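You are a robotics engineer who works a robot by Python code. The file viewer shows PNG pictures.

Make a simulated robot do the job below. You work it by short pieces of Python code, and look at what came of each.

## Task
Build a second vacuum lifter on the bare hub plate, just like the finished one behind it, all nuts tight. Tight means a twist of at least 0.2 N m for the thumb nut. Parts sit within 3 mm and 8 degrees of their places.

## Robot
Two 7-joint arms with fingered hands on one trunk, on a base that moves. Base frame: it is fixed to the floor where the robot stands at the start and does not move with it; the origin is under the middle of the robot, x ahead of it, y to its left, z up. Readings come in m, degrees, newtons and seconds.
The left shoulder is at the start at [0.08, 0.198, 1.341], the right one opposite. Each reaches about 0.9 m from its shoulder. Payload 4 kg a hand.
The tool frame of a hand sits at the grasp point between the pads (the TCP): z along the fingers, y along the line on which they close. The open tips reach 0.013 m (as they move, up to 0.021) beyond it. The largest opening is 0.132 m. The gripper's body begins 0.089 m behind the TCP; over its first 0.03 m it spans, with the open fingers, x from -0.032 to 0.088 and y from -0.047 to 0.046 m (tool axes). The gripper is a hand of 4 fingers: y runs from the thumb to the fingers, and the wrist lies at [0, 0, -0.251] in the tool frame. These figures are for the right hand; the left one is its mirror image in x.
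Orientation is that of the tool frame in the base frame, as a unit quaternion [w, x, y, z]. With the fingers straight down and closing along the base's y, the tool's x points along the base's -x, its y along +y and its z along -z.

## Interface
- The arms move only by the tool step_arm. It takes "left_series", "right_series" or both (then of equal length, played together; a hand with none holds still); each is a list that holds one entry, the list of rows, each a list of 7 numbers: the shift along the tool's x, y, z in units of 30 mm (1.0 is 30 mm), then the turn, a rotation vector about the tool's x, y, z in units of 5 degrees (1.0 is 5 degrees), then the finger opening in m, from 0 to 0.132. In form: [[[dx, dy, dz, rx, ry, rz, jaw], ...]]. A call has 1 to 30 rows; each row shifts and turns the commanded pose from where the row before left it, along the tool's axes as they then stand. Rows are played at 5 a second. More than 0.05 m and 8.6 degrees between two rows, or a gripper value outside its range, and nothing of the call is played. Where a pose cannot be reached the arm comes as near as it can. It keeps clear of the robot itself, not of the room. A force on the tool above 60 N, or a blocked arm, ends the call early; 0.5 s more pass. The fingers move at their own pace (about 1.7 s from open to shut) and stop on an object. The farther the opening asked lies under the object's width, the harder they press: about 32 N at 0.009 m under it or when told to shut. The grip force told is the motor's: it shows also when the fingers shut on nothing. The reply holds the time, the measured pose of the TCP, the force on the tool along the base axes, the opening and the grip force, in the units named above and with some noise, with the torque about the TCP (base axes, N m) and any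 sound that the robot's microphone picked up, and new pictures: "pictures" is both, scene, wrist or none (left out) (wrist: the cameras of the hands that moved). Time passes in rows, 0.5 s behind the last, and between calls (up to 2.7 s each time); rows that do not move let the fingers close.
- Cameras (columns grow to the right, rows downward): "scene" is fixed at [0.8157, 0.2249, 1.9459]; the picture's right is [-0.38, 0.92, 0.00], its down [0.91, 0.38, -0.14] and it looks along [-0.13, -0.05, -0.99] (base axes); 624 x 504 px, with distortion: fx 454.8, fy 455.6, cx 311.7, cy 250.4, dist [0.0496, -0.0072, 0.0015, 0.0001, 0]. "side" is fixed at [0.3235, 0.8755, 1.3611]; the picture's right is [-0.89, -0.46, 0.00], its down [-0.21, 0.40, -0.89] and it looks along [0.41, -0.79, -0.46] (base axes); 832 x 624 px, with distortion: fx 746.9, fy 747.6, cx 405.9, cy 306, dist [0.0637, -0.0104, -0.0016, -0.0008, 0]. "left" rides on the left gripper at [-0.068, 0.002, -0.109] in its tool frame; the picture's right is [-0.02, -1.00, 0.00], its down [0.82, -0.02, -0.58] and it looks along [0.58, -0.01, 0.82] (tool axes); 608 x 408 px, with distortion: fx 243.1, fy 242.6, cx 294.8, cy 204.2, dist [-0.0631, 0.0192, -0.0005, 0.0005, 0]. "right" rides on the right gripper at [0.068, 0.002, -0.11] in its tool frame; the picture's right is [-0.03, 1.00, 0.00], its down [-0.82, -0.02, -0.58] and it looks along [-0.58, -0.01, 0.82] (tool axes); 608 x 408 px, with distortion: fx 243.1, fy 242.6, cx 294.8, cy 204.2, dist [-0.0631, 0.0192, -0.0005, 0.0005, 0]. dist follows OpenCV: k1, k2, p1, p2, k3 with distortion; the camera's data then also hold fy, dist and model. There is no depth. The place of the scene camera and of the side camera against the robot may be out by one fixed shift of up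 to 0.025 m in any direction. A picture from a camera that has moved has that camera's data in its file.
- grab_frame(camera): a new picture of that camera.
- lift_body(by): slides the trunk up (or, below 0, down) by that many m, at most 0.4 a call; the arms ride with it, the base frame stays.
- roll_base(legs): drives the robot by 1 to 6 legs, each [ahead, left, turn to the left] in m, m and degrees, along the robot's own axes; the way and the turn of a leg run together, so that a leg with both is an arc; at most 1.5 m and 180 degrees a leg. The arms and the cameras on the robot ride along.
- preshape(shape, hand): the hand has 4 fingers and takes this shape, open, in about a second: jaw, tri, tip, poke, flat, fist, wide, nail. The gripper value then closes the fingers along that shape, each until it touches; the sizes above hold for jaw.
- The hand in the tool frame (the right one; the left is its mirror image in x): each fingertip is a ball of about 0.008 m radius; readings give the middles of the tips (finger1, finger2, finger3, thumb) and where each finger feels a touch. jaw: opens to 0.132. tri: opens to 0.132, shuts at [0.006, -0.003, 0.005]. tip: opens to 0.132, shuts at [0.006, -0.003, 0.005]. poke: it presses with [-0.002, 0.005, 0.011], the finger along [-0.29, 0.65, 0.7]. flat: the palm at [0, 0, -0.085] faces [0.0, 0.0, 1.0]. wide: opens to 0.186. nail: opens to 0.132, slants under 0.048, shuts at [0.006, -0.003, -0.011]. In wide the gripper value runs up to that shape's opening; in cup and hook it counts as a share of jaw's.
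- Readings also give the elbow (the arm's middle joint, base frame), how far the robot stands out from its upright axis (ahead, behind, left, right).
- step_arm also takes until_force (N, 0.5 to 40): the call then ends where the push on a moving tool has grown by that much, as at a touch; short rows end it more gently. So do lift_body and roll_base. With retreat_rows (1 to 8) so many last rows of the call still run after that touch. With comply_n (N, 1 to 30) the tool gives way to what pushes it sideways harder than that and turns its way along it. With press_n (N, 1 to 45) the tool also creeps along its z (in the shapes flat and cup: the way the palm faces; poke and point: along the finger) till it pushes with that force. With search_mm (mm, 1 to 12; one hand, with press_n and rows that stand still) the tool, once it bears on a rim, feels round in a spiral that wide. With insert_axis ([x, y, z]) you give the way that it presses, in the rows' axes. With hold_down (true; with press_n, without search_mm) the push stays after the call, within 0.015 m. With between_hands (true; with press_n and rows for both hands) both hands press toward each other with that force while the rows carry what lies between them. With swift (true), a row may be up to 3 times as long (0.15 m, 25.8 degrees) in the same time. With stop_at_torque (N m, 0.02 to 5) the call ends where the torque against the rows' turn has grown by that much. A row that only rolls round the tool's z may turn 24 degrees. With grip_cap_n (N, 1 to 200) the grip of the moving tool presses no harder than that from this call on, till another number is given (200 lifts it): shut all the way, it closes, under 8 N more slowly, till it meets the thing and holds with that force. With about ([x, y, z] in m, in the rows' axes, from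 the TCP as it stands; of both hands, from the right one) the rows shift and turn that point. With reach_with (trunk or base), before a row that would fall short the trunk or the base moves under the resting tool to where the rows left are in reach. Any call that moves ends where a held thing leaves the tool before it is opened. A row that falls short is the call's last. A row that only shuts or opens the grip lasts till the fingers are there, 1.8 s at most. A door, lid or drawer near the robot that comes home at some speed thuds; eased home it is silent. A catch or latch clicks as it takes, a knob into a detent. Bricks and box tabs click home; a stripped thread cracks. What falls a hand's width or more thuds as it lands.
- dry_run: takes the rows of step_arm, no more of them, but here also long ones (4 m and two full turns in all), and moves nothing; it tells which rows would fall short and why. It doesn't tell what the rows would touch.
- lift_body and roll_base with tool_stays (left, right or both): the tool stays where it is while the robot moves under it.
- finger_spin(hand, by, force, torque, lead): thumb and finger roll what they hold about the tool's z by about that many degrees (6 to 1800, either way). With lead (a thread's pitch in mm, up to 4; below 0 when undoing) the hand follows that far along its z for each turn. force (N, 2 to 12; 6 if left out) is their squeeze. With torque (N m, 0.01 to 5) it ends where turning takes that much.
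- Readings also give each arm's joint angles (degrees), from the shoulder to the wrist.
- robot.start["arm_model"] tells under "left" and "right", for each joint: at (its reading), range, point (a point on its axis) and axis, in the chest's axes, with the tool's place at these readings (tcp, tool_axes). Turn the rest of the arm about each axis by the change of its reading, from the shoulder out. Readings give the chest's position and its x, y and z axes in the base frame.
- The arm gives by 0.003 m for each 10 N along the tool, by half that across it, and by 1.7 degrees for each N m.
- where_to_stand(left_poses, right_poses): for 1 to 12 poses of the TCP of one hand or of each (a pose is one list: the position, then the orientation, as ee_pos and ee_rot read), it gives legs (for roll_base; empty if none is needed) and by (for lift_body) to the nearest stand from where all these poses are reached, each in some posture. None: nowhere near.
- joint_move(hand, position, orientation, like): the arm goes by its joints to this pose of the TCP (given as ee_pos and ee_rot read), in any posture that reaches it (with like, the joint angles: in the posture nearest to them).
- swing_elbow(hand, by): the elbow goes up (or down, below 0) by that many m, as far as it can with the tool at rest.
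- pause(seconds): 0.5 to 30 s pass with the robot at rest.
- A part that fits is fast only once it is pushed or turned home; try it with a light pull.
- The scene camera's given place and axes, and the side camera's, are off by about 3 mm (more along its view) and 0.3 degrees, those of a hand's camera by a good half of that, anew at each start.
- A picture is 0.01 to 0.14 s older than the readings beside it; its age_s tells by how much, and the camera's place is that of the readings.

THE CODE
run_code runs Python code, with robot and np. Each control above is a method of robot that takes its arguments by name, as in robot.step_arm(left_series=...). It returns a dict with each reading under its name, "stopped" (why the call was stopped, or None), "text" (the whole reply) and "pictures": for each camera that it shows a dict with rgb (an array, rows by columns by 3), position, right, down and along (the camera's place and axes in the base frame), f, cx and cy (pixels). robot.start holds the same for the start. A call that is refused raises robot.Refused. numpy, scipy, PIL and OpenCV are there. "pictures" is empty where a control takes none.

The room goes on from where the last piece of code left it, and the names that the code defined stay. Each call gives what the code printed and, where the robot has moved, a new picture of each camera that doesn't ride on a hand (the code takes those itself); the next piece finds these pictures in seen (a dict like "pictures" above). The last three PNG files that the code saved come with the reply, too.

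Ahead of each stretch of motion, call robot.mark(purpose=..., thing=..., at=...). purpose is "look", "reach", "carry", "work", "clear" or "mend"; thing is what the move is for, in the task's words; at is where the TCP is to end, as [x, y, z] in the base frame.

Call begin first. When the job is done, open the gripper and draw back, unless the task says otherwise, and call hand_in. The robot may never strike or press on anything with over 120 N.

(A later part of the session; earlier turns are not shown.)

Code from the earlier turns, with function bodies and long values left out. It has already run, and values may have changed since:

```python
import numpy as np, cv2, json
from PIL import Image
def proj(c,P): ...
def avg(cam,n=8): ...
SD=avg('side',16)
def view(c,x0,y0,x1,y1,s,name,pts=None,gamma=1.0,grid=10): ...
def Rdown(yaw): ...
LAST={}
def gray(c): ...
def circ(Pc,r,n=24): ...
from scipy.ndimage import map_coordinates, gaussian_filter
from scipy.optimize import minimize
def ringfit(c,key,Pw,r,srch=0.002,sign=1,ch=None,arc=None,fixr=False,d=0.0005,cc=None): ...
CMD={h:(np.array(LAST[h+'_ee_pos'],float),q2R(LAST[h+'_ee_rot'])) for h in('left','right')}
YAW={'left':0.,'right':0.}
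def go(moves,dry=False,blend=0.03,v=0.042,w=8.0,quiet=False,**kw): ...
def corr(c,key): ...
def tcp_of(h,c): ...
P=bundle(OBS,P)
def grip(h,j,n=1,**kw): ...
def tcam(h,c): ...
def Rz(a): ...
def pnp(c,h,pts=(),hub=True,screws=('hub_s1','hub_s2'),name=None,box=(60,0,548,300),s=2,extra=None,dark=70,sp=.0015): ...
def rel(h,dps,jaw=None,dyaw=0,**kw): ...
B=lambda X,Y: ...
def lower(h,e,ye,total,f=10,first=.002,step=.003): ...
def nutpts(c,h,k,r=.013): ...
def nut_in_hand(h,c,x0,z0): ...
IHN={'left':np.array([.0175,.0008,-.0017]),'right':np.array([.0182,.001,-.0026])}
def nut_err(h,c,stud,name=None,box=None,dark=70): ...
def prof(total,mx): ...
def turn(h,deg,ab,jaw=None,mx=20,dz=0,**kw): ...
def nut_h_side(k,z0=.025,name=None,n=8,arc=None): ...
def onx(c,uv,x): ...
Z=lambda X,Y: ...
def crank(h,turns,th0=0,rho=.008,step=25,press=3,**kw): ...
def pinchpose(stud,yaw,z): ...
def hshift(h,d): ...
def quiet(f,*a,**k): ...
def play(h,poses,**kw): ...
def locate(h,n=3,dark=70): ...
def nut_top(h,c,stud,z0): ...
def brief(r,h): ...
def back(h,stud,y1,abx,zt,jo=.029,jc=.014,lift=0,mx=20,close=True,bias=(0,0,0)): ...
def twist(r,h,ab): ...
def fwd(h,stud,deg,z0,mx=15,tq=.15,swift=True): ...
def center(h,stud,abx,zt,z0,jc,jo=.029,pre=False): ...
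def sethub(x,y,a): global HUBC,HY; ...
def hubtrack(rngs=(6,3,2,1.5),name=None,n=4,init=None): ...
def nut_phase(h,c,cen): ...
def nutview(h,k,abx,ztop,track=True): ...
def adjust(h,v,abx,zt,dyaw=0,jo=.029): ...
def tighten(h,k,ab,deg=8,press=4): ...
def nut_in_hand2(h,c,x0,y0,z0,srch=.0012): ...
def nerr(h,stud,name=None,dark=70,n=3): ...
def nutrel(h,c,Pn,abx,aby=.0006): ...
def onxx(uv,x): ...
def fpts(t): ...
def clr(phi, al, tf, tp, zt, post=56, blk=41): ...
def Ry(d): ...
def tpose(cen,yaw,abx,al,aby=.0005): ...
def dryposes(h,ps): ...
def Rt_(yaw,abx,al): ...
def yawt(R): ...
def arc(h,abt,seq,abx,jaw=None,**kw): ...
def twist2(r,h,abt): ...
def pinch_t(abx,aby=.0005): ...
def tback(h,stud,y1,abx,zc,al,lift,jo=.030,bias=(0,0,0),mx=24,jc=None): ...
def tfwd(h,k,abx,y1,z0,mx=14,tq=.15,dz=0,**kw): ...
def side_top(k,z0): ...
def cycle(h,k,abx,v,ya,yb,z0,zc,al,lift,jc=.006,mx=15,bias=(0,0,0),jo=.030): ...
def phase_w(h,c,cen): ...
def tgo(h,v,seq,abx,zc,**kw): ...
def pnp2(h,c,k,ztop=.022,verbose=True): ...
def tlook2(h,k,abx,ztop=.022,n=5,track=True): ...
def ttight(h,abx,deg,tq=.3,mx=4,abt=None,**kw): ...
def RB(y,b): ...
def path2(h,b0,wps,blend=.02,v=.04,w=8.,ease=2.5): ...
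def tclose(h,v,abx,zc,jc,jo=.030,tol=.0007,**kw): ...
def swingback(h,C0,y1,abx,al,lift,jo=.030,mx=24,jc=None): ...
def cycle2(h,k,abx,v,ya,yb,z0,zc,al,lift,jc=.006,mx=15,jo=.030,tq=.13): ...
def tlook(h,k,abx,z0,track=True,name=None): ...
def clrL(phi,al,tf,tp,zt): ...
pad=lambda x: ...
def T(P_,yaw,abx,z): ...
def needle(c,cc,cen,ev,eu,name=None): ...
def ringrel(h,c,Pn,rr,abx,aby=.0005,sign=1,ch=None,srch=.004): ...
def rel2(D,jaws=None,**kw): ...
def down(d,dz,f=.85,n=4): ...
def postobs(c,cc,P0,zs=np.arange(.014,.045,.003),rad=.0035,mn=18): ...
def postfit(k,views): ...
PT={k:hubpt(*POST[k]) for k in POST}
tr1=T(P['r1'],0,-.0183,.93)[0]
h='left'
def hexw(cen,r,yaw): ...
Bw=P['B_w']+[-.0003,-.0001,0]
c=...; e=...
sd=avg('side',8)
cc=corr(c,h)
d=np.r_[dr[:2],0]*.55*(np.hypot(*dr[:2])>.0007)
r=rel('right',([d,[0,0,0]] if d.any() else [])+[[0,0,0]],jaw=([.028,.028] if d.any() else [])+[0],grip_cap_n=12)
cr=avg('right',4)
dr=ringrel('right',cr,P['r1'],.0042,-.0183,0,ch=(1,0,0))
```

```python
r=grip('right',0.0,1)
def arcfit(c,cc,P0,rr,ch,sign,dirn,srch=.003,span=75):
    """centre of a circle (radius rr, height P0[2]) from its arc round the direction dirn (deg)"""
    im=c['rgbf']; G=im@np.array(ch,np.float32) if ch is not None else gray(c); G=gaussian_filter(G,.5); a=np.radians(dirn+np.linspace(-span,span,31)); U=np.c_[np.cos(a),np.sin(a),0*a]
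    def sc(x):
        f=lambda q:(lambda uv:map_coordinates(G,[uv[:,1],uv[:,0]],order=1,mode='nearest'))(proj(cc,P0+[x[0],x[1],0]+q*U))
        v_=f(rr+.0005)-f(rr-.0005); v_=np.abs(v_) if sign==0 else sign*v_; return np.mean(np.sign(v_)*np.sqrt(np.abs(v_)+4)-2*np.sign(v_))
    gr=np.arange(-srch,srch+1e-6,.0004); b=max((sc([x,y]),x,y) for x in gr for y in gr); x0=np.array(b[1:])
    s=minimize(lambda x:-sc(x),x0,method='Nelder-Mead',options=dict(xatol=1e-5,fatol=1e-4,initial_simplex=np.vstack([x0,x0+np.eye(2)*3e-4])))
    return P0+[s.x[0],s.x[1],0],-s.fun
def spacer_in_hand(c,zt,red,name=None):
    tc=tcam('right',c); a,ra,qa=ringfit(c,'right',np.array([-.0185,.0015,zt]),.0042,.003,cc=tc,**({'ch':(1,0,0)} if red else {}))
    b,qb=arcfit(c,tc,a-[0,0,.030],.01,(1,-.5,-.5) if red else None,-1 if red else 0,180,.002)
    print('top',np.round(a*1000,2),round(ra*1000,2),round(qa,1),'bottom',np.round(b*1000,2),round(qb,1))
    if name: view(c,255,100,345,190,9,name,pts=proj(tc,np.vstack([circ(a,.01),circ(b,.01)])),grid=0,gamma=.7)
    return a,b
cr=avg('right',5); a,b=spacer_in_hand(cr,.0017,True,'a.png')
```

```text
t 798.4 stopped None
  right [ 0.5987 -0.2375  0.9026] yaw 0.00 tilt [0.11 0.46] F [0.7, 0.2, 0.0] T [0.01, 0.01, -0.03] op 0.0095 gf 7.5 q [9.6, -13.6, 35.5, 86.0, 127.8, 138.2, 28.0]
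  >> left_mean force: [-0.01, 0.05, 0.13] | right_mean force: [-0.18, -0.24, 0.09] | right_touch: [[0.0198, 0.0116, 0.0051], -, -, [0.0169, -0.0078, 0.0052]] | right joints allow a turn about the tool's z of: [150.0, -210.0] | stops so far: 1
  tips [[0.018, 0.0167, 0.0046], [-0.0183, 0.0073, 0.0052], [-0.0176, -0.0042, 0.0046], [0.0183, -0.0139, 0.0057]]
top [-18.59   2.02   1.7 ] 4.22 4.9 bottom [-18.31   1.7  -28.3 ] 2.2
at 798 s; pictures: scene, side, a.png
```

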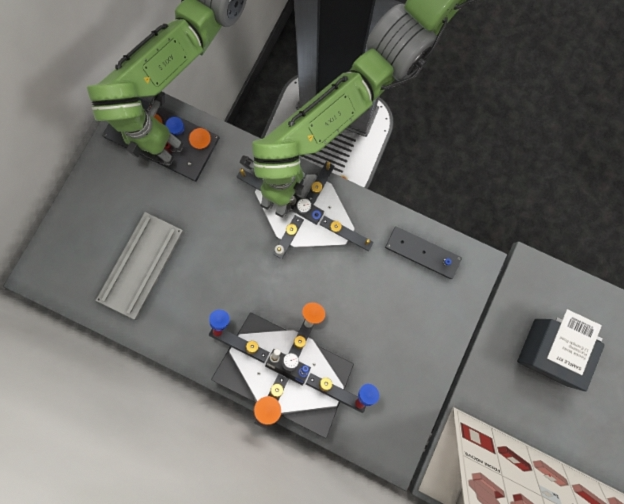

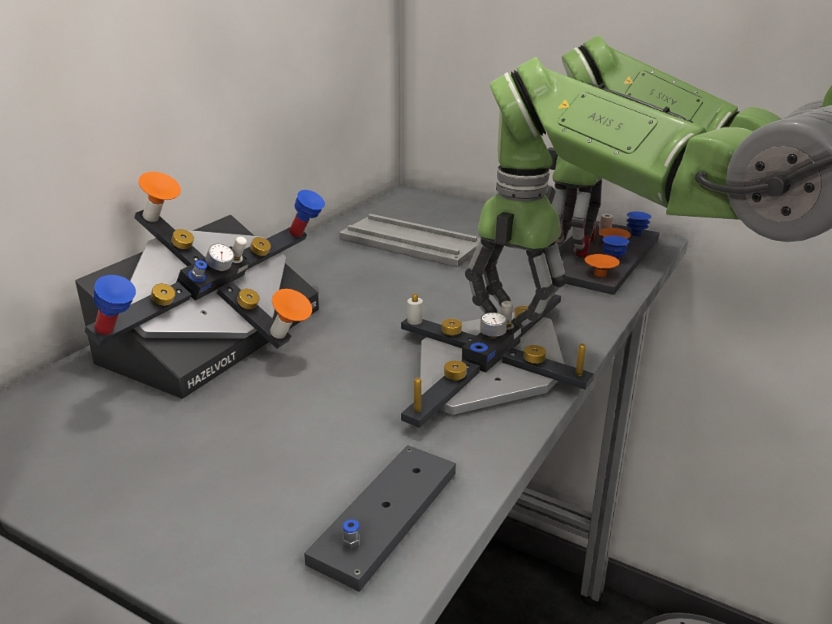

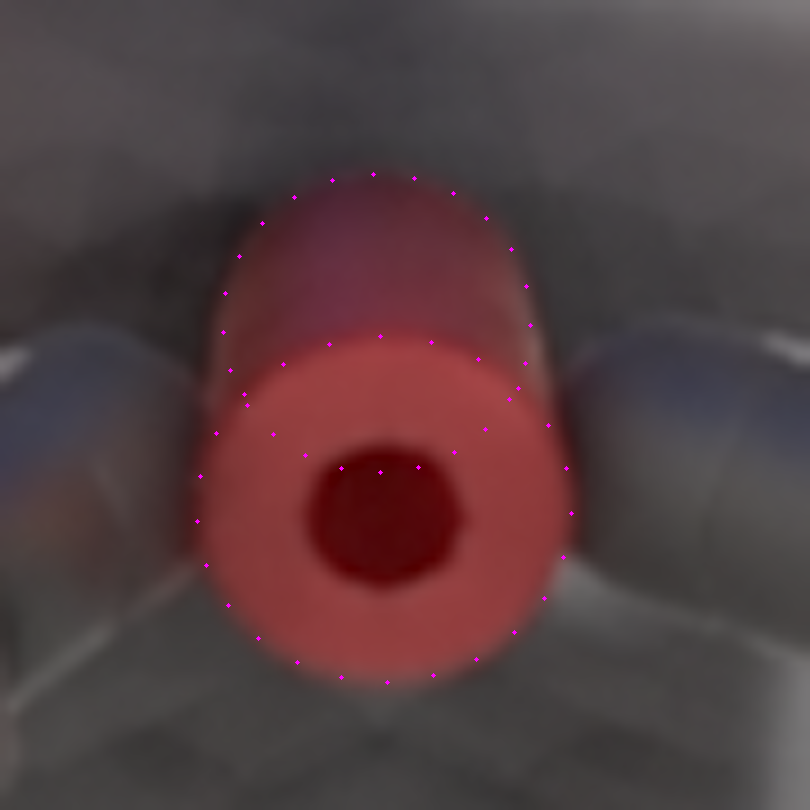

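```python
IHN['right']=b.copy(); yr=20
CMD['right']=(np.array(r['right_ee_pos']),CMD['right'][1]); CMD['left']=(np.array(r['left_ee_pos']),CMD['left'][1])
tR=PT['R']-Rz(yr)@IHN['right']; tf=T(P['fit']+[-.0015,0,0],-91,.0183,.916)[0]
M={'left':[(CMD['left'][0]+[0,0,.052],YAW['left'],.026),(np.r_[tf[:2],.966],-91,.026),(tf,-91,.026)],
   'right':[(CMD['right'][0]+[0,0,.066],2,0),(np.r_[tR[:2]-[0,.02],.972],yr,0),(np.r_[tR[:2],.9223+.009+.028],yr,0)]}
go(M,dry=True,blend=.02)
robot.mark(purpose='carry',thing='red spacer for the right arm (right hand; the left reaches for the blue fitting)',at=[float(tR[0]),float(tR[1]),.912])
r=go(M,blend=.02)
cr=avg('right',5); cl=avg('left',5)
E=pnp(cr,'right',name='a.png',box=(150,0,608,300),s=2.2,extra=np.vstack([circ(PT['R']+[0,0,.01],.004,10)]))
a,b=spacer_in_hand(cr,.0017,True)
view(cl,150,40,450,280,3,'b.png',pts=proj(corr(cl,'left'),[P['fit']]),grid=50,gamma=.8)
sd=avg('side',8); postfit('R',[('side',sd,corr(SD,'side'),.0007),('right',cr,corr(cr,'right'),.0004)])
view(cr,265,85,330,150,12,'c.png',pts=proj(corr(cr,'right'),circ(PT['R']+[0,0,.01],.004,16)),grid=0,gamma=.6)
e,_=nerr('right',PT['R']+[0,0,.048])
```

```text
15 rows: every row is in reach
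left fingertips at the last pose, as now bent (base frame): [[0.601, 0.471, 0.913], [0.603, 0.507, 0.913], [0.561, 0.508, 0.913], [0.56, 0.472, 0.913]]
right fingertips at the last pose, as now bent (base frame): [[0.567, -0.032, 0.955], [0.604, -0.029, 0.955], [0.608, -0.04, 0.955], [0.576, -0.061, 0.955]]
t 802.6 stopped None
  left [0.5809 0.4905 0.9175] yaw -91.21 tilt [0.08 0.24] F [0.2, 0.3, -0.4] T [-0.01, -0.02, -0.01] op 0.0266 gf 0.0 q [39.0, -9.5, 59.3, 50.3, 43.0, -123.9, 2.8]
  right [ 0.5897 -0.0418  0.9594] yaw 19.92 tilt [-0.17  0.32] F [-0.5, 0.4, -0.2] T [0.0, 0.0, -0.01] op 0.01 gf 11.6 q [-21.2, -17.6, 52.7, 78.5, 118.9, 149.7, 29.9]
  >> right_touch: [[0.0194, 0.0104, 0.0043], -, -, [0.018, -0.0078, 0.0043]] | left joints allow a turn about the tool's z of: [180.0, -180.0] | right joints allow a turn about the tool's z of: [150.0, -220.0] | stops so far: 1
  err mm [0.6 3.2 1.5] rows 15
  err mm [-0.7 -0.6  0.1] rows 15
pnp d [ 0.74 -0.5   0.97] [0.05 0.02 0.15] infl -0.10 edges 114 med 0.09 pts [-1.9 -0.9]
top [-18.25   2.04   1.7 ] 4.25 6.0 bottom [-18.27   1.82 -28.3 ] 3.6
R [ 0.47 -1.1 ]  right: n(0.40,-0.92) 1.28 w8.6 (2);
tcp [ 0.5896 -0.0426  0.96  ] yaw 20.0 err mm [-0.81 -1.11  9.38]
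at 803 s; pictures: scene, side, a.png, b.png, c.png
```

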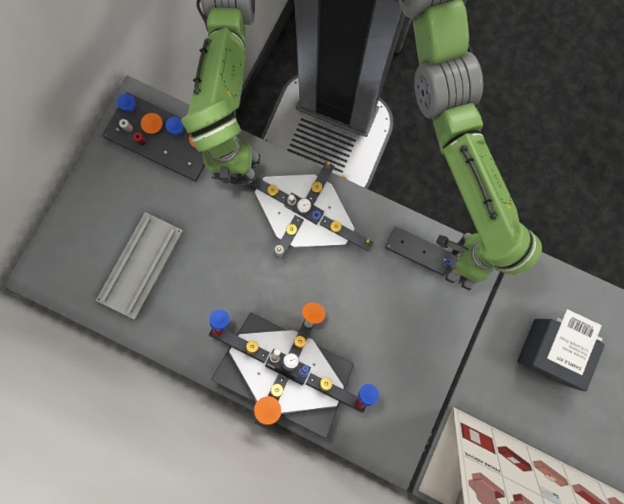

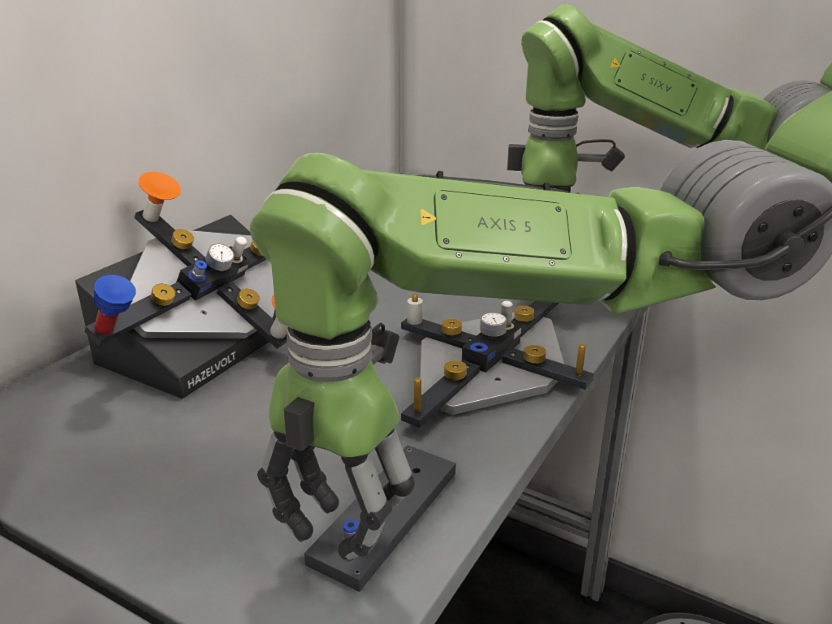

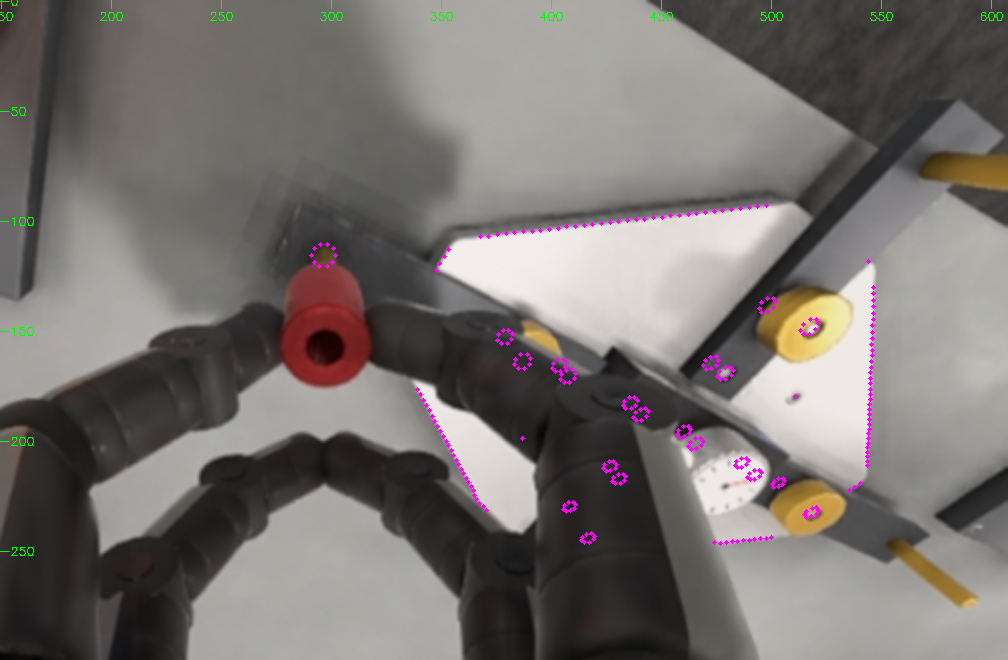

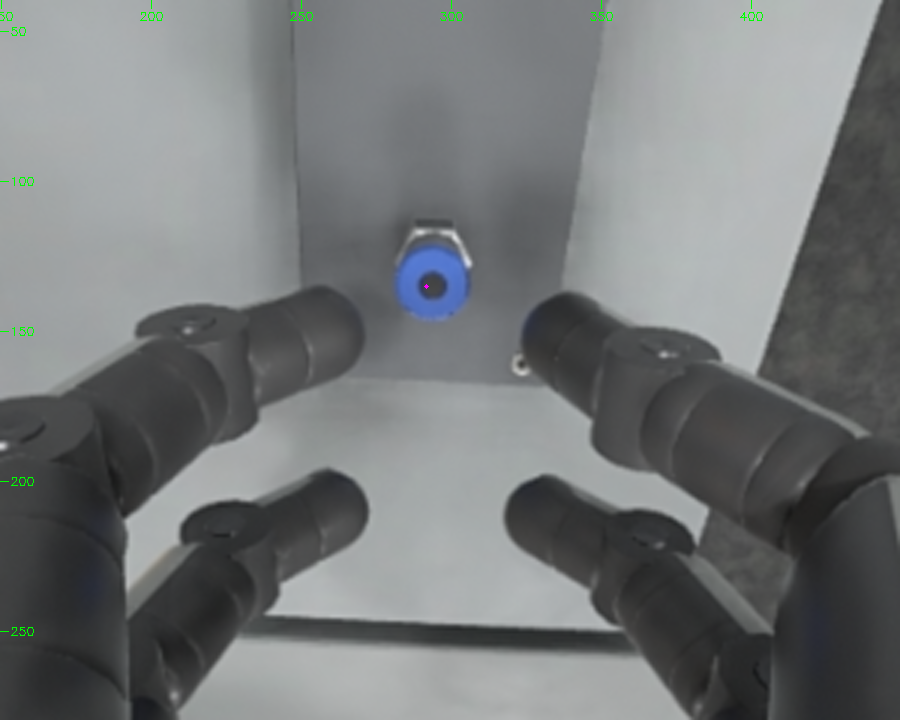

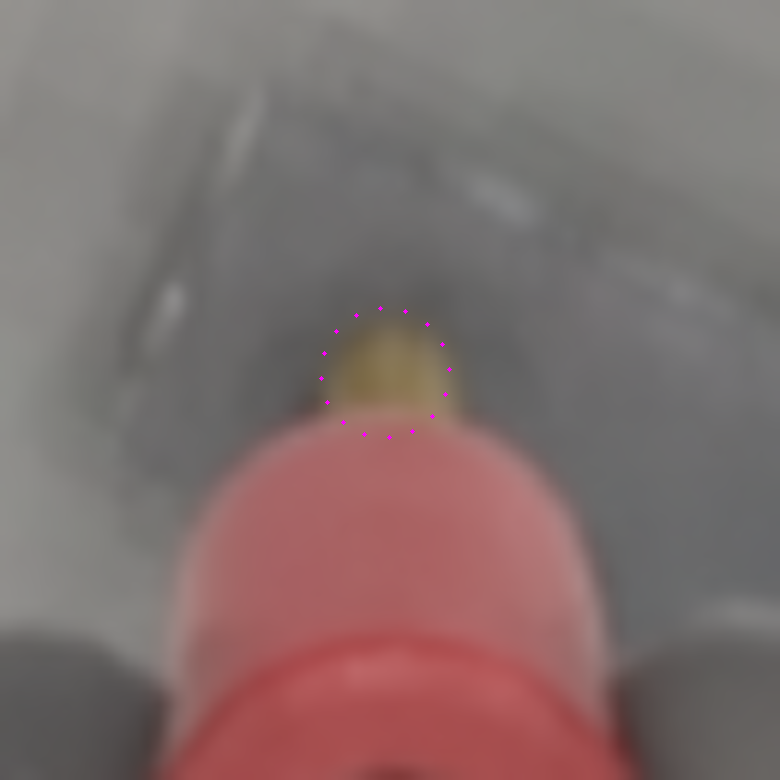

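```python
import inspect
h='right'
e,c=nerr(h,PT['R']+[0,0,.048],n=4)
cc=corr(c,h)
view(c,200,60,400,260,5,'a.png',pts=proj(cc,np.vstack([circ(PT['R'],.004),circ(PT['R']+[0,0,.048],.004)])),grid=0,gamma=.7)
sd=avg('side',4); view(sd,300,200,760,500,2,'b.png',grid=0)
```

```text
tcp [ 0.5896 -0.0426  0.96  ] yaw 20.0 err mm [-0.8  -1.11  9.38]
at 803 s; pictures: a.png, b.png
```

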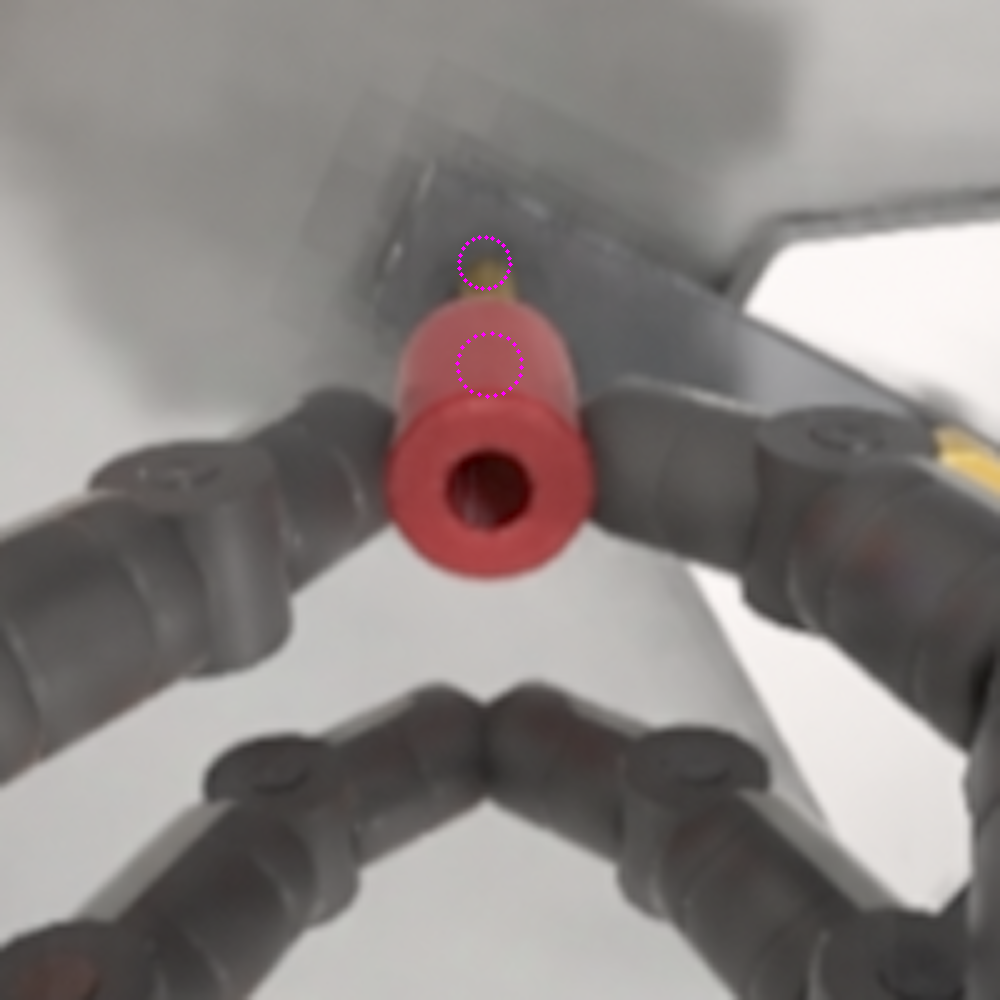

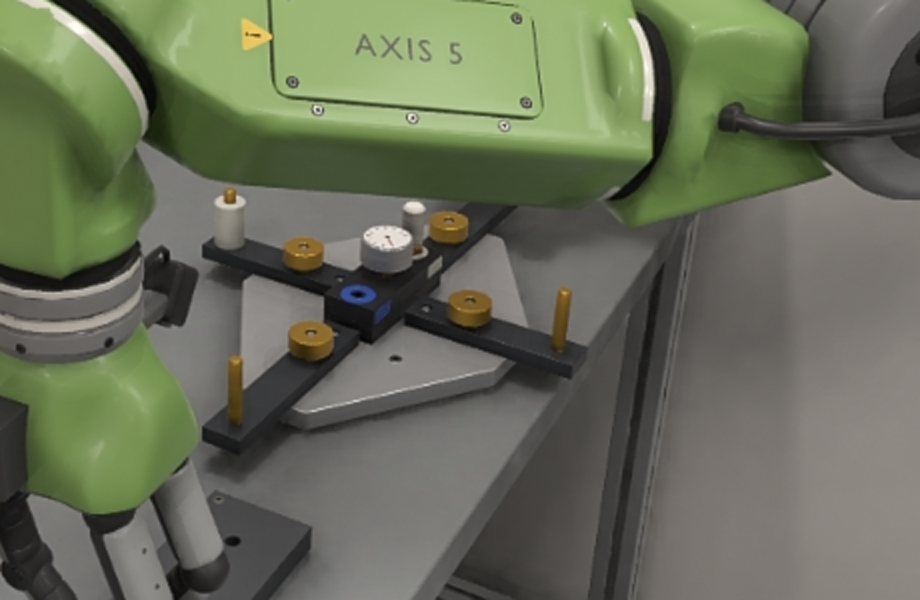

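```python
cl=avg('left',5)
pl,Rl=tcp_of('left',cl); print(pl)
d1=ringrel('left',cl,np.array([.5815,.469,.894]),.008,.0183,aby=.0001,sign=-1,ch=(-1,0,1))
d2=ringrel('left',cl,np.array([.5815,.469,.894]),.004,.0183,aby=.0001,sign=1,ch=(0,0,1))
ccl=corr(cl,'left')
Pp=pl+Rl@Rdown(0).T@np.array([.0183,.0001,0])
view(cl,220,60,380,220,6,'a.png',pts=proj(ccl,np.vstack([circ(Pp+d1,.008),circ(Pp+d2,.004)])),grid=0,gamma=.7)
print(LAST['left_fingertips'],LAST['left_ee_pos'])
```

```text
[0.5793 0.4893 0.9176]
left at [0.5805 0.4685 0.894 ] from pinch mm [  1.55  -2.53 -23.49] hand [2.5 1.6] r 6.93 q 5.9
left at [0.5804 0.4688 0.894 ] from pinch mm [  1.48  -2.16 -23.49] hand [2.1 1.5] r 2.67 q 7.4
[[-0.0184, 0.0208, 0.0052], [0.0173, 0.0205, 0.0056], [0.019, -0.0208, 0.0059], [-0.0188, -0.0207, 0.0055]] [0.5809, 0.4905, 0.9175]
at 803 s; pictures: a.png
```

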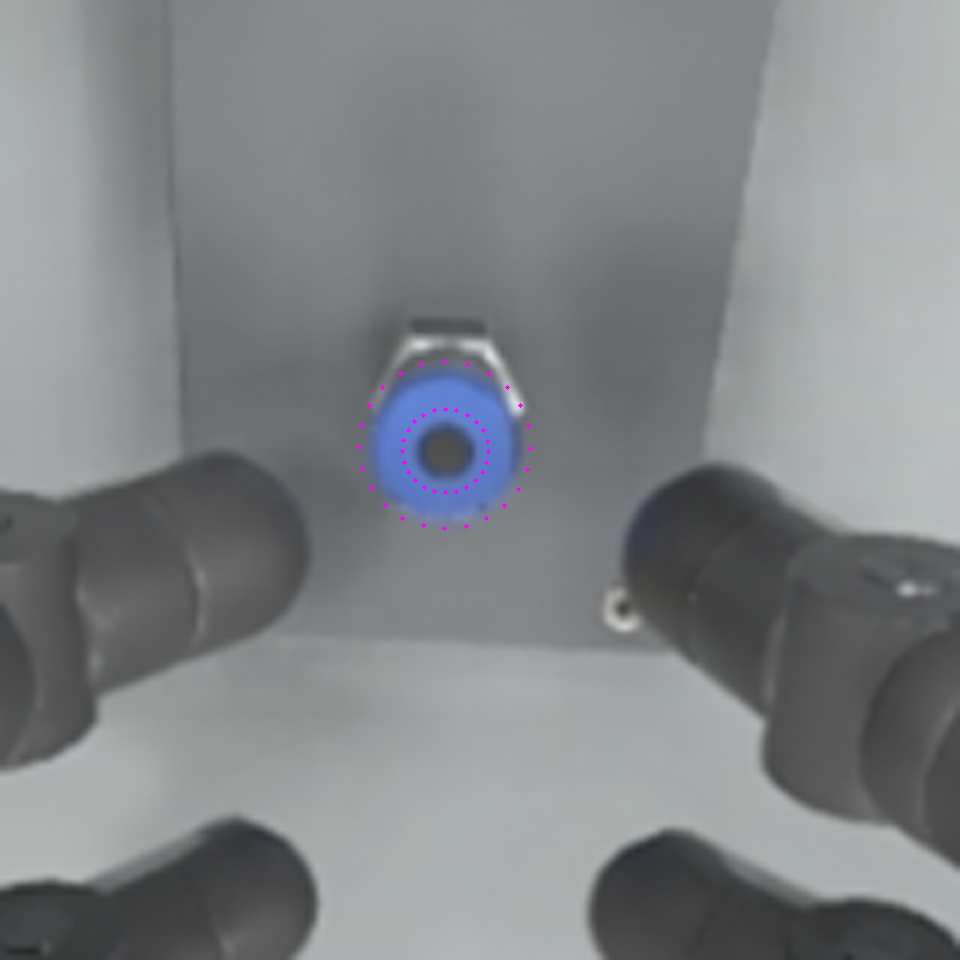

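```python
robot.mark(purpose='carry',thing='red spacer onto the right post (left hand reaches for the blue push fitting)',at=[0.5903,-0.0413,0.9125])
PT['R']=PT['R']+[-.0001,.0003,0]
eR=np.array([-.0007,-.0014,0])
dl=(d1+d2)/2
r=rel2({'right':down(-eR,-.006,f=.8,n=4),'left':down(dl,-.0268,f=.85,n=4)},until_force=6)
e,c=nerr('right',PT['R']+[0,0,.048],n=4)
cl=avg('left',5)
d1=ringrel('left',cl,np.array([.5805,.4686,.894]),.007,.0183,aby=.0001,sign=-1,ch=(-1,0,1))
d2=ringrel('left',cl,np.array([.5805,.4686,.894]),.0027,.0183,aby=.0001,sign=1,ch=(0,0,1))
view(cl,220,60,380,220,6,'a.png',grid=0,gamma=.7)
view(c,220,60,380,220,6,'b.png',pts=proj(corr(c,'right'),circ(PT['R']+[0,0,.010],.004)),grid=0,gamma=.7)
```

```text
t 804.2 stopped None
  right [ 0.5908 -0.0411  0.9525] yaw 19.92 tilt [-0.17  0.32] F [-0.1, 1.1, 0.7] T [0.0, 0.01, -0.01] op 0.01 gf 11.9 q [-21.3, -16.8, 51.0, 78.7, 120.0, 148.4, 31.0]
  left [0.583  0.4884 0.8896] yaw -91.21 tilt [0.08 0.24] F [-0.5, 0.3, -0.3] T [0.0, 0.0, 0.02] op 0.0266 gf 0.1 q [38.6, -8.2, 55.0, 49.7, 39.8, -118.4, 0.1]
  >> right_touch: [[0.0188, 0.0107, 0.004], -, -, [0.0186, -0.0082, 0.0042]] | left joints allow a turn about the tool's z of: [180.0, -180.0] | right joints allow a turn about the tool's z of: [150.0, -220.0] | stops so far: 1
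tcp [ 0.5908 -0.0416  0.9545] yaw 20.0 err mm [ 0.34 -0.3   3.93]
left at [0.5791 0.4672 0.894 ] from pinch mm [-0.43 -0.01  3.44] hand [ 0.  -0.4] r 7.01 q 6.2
left at [0.5791 0.4676 0.894 ] from pinch mm [-0.4   0.42  3.44] hand [-0.4 -0.4] r 2.74 q 7.8
at 804 s; pictures: scene, side, a.png, b.png
```

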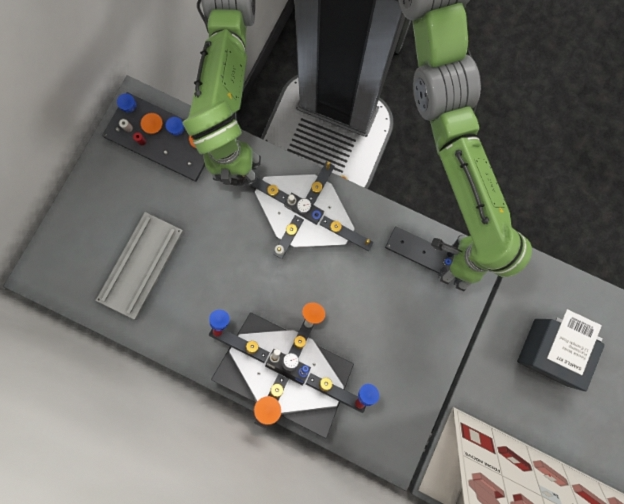

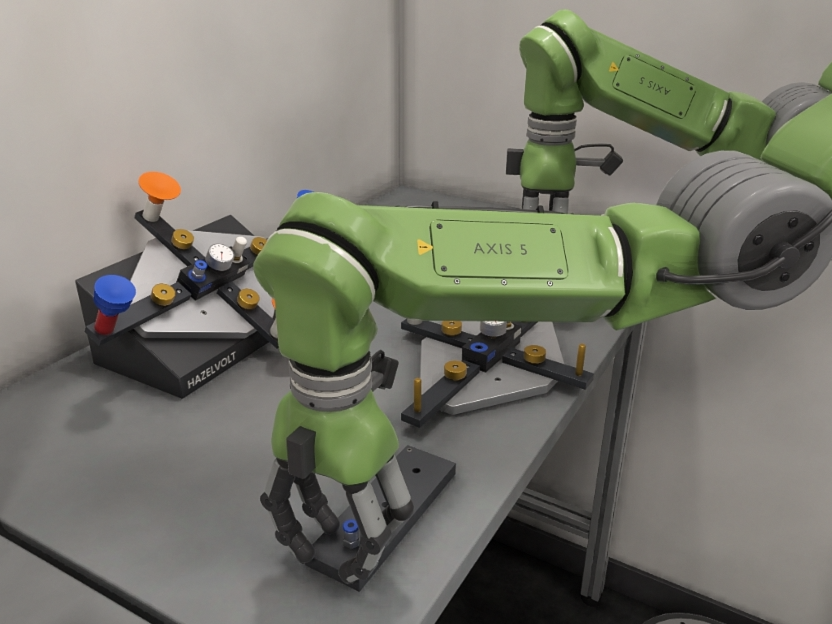

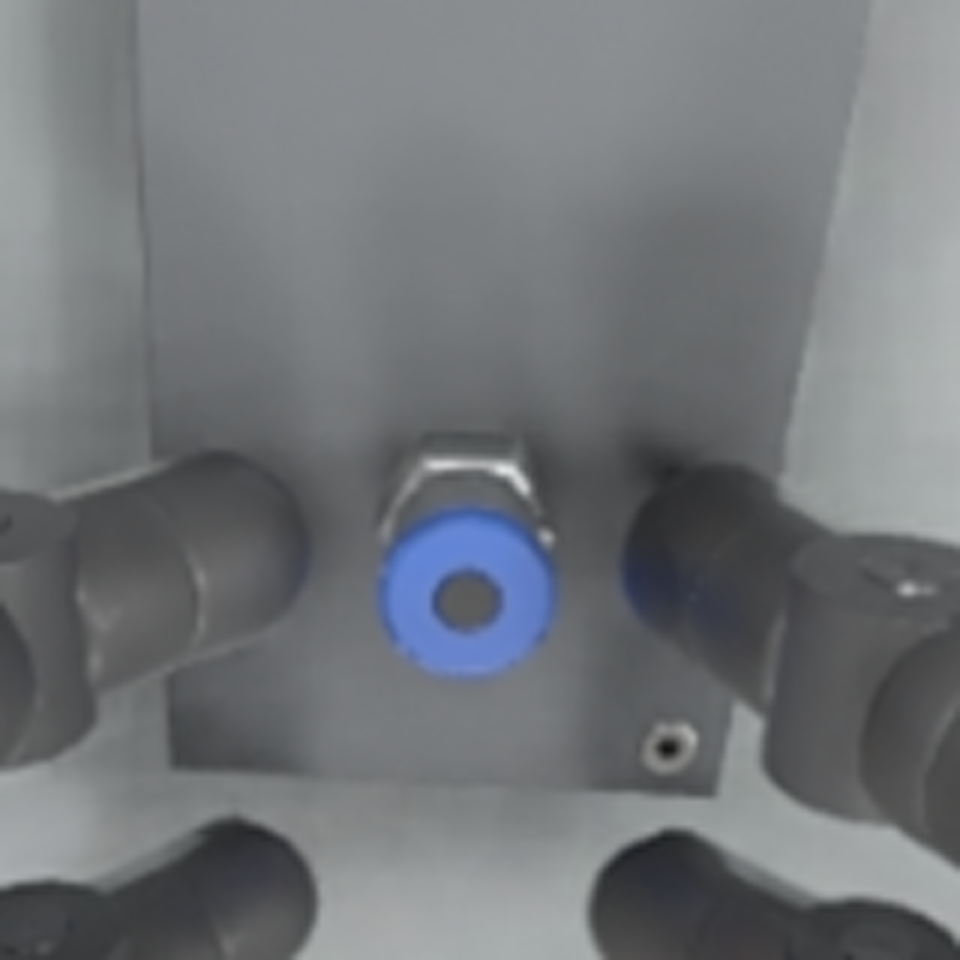

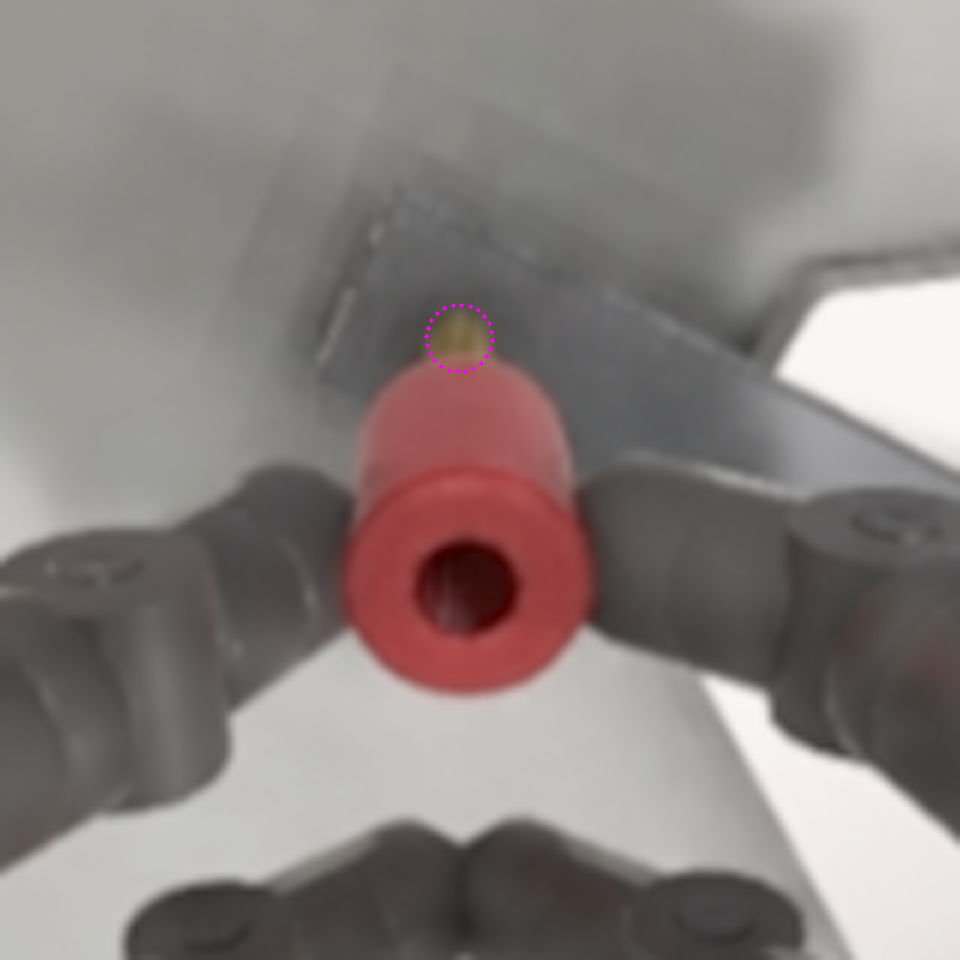

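```python
h='right'
r=lower(h,e*[.6,.6,0],0,.011,f=2.5,first=.001,step=.0025)
if not r['stopped']:
    r=lower(h,0*e,0,.034,f=4,first=.004,step=.005)
e,c=nerr('right',PT['R']+[0,0,.010],n=4)
view(c,220,60,380,220,6,'b.png',grid=0,gamma=.7)
a,b=spacer_in_hand(c,.0017,True)
```

```text
t 805.9 stopped None
  right [ 0.5904 -0.0405  0.9433] yaw 19.92 tilt [-0.17  0.32] F [-0.6, 0.6, -0.5] T [0.0, 0.0, 0.02] op 0.01 gf 12.0 q [-21.4, -16.0, 48.3, 79.6, 122.0, 145.9, 33.1]
  >> right_touch: [[0.0188, 0.0106, 0.0044], -, -, [0.0188, -0.0079, 0.0041]] | right joints allow a turn about the tool's z of: [150.0, -220.0] | stops so far: 1
  went down mm 9.2
t 807.9 stopped None
  right [ 0.5897 -0.0408  0.91  ] yaw 19.92 tilt [-0.17  0.32] F [-0.5, -0.8, 2.4] T [-0.06, 0.02, 0.01] op 0.01 gf 12.3 q [-21.3, -13.4, 40.7, 80.6, 128.0, 137.9, 39.1]
  >> right_touch: [[0.0193, 0.011, 0.0033], -, -, [0.0189, -0.0075, 0.0042]] | right joints allow a turn about the tool's z of: [140.0, -220.0] | stops so far: 1
  went down mm 33.3
tcp [ 0.5911 -0.0414  0.9114] yaw 20.1 err mm [ 0.67 -0.22 -1.17]
top [-21.46   2.85   1.7 ] 4.89 1.3 bottom [-18.11   1.82 -28.3 ] 3.5
at 808 s; pictures: scene, side, b.png
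```

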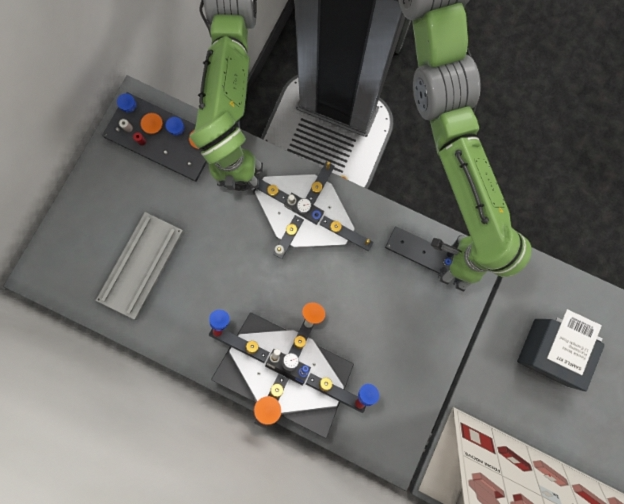

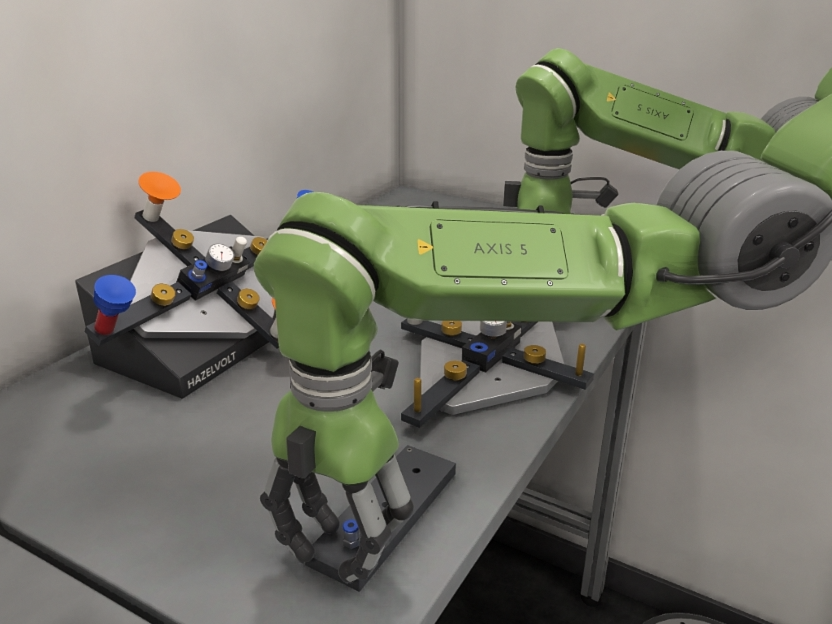

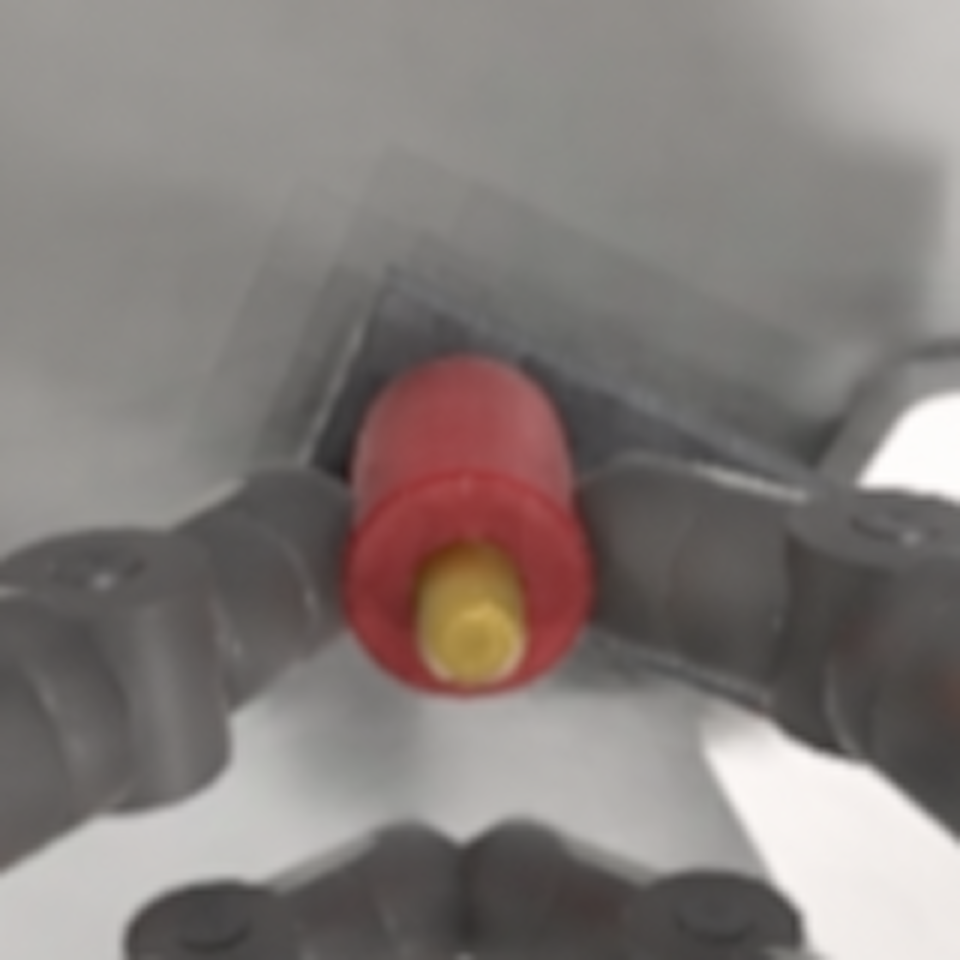

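```python
robot.mark(purpose='reach',thing='blue push fitting (right hand lets go of the red spacer)',at=[0.5828,0.4884,0.890])
Z=[0,0,0]
r=rel2({'right':[[0,0,.0005],Z,Z,Z],'left':[[-.0002,.0001,0],Z,Z,Z]},{'right':.028,'left':[.022,0,0,0]})
print(r['left_fingertips'],r['right_fingertips'])
cl=avg('left',4); view(cl,220,60,380,220,6,'a.png',grid=0,gamma=.7)
c=avg('right',4); view(c,220,60,380,220,6,'b.png',grid=0,gamma=.7)
```

```text
t 810.6 stopped None
  right [ 0.5901 -0.0404  0.9104] yaw 19.92 tilt [-0.17  0.32] F [-1.4, 0.0, 0.3] T [0.02, 0.01, 0.01] op 0.0273 gf 0.2 q [-21.3, -13.4, 40.6, 80.7, 128.2, 137.7, 39.2]
  left [0.5818 0.4874 0.8892] yaw -91.21 tilt [0.08 0.24] F [-1.2, 0.1, 0.2] T [-0.01, 0.0, 0.0] op 0.0064 gf 13.9 q [38.6, -8.2, 55.0, 49.7, 39.8, -118.4, 0.1]
  >> left_mean force: [-0.36, 0.0, -0.04] | left_touch: [[-0.0184, 0.0064, 0.0037], -, -, [-0.0179, -0.0065, 0.005]] | right_mean force: [0.03, -0.01, -0.15] | left joints allow a turn about the tool's z of: [180.0, -180.0] | right joints allow a turn about the tool's z of: [140.0, -220.0] | stops so far: 1
[[-0.018, 0.0126, 0.0046], [0.0176, 0.0048, 0.0041], [0.0178, -0.0048, 0.0038], [-0.0197, -0.0106, 0.0046]] [[0.0184, 0.0233, 0.0053], [-0.0182, 0.0219, 0.0046], [-0.0181, -0.0222, 0.0048], [0.0174, -0.0216, 0.0048]]
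at 811 s; pictures: scene, side, a.png, b.png
```

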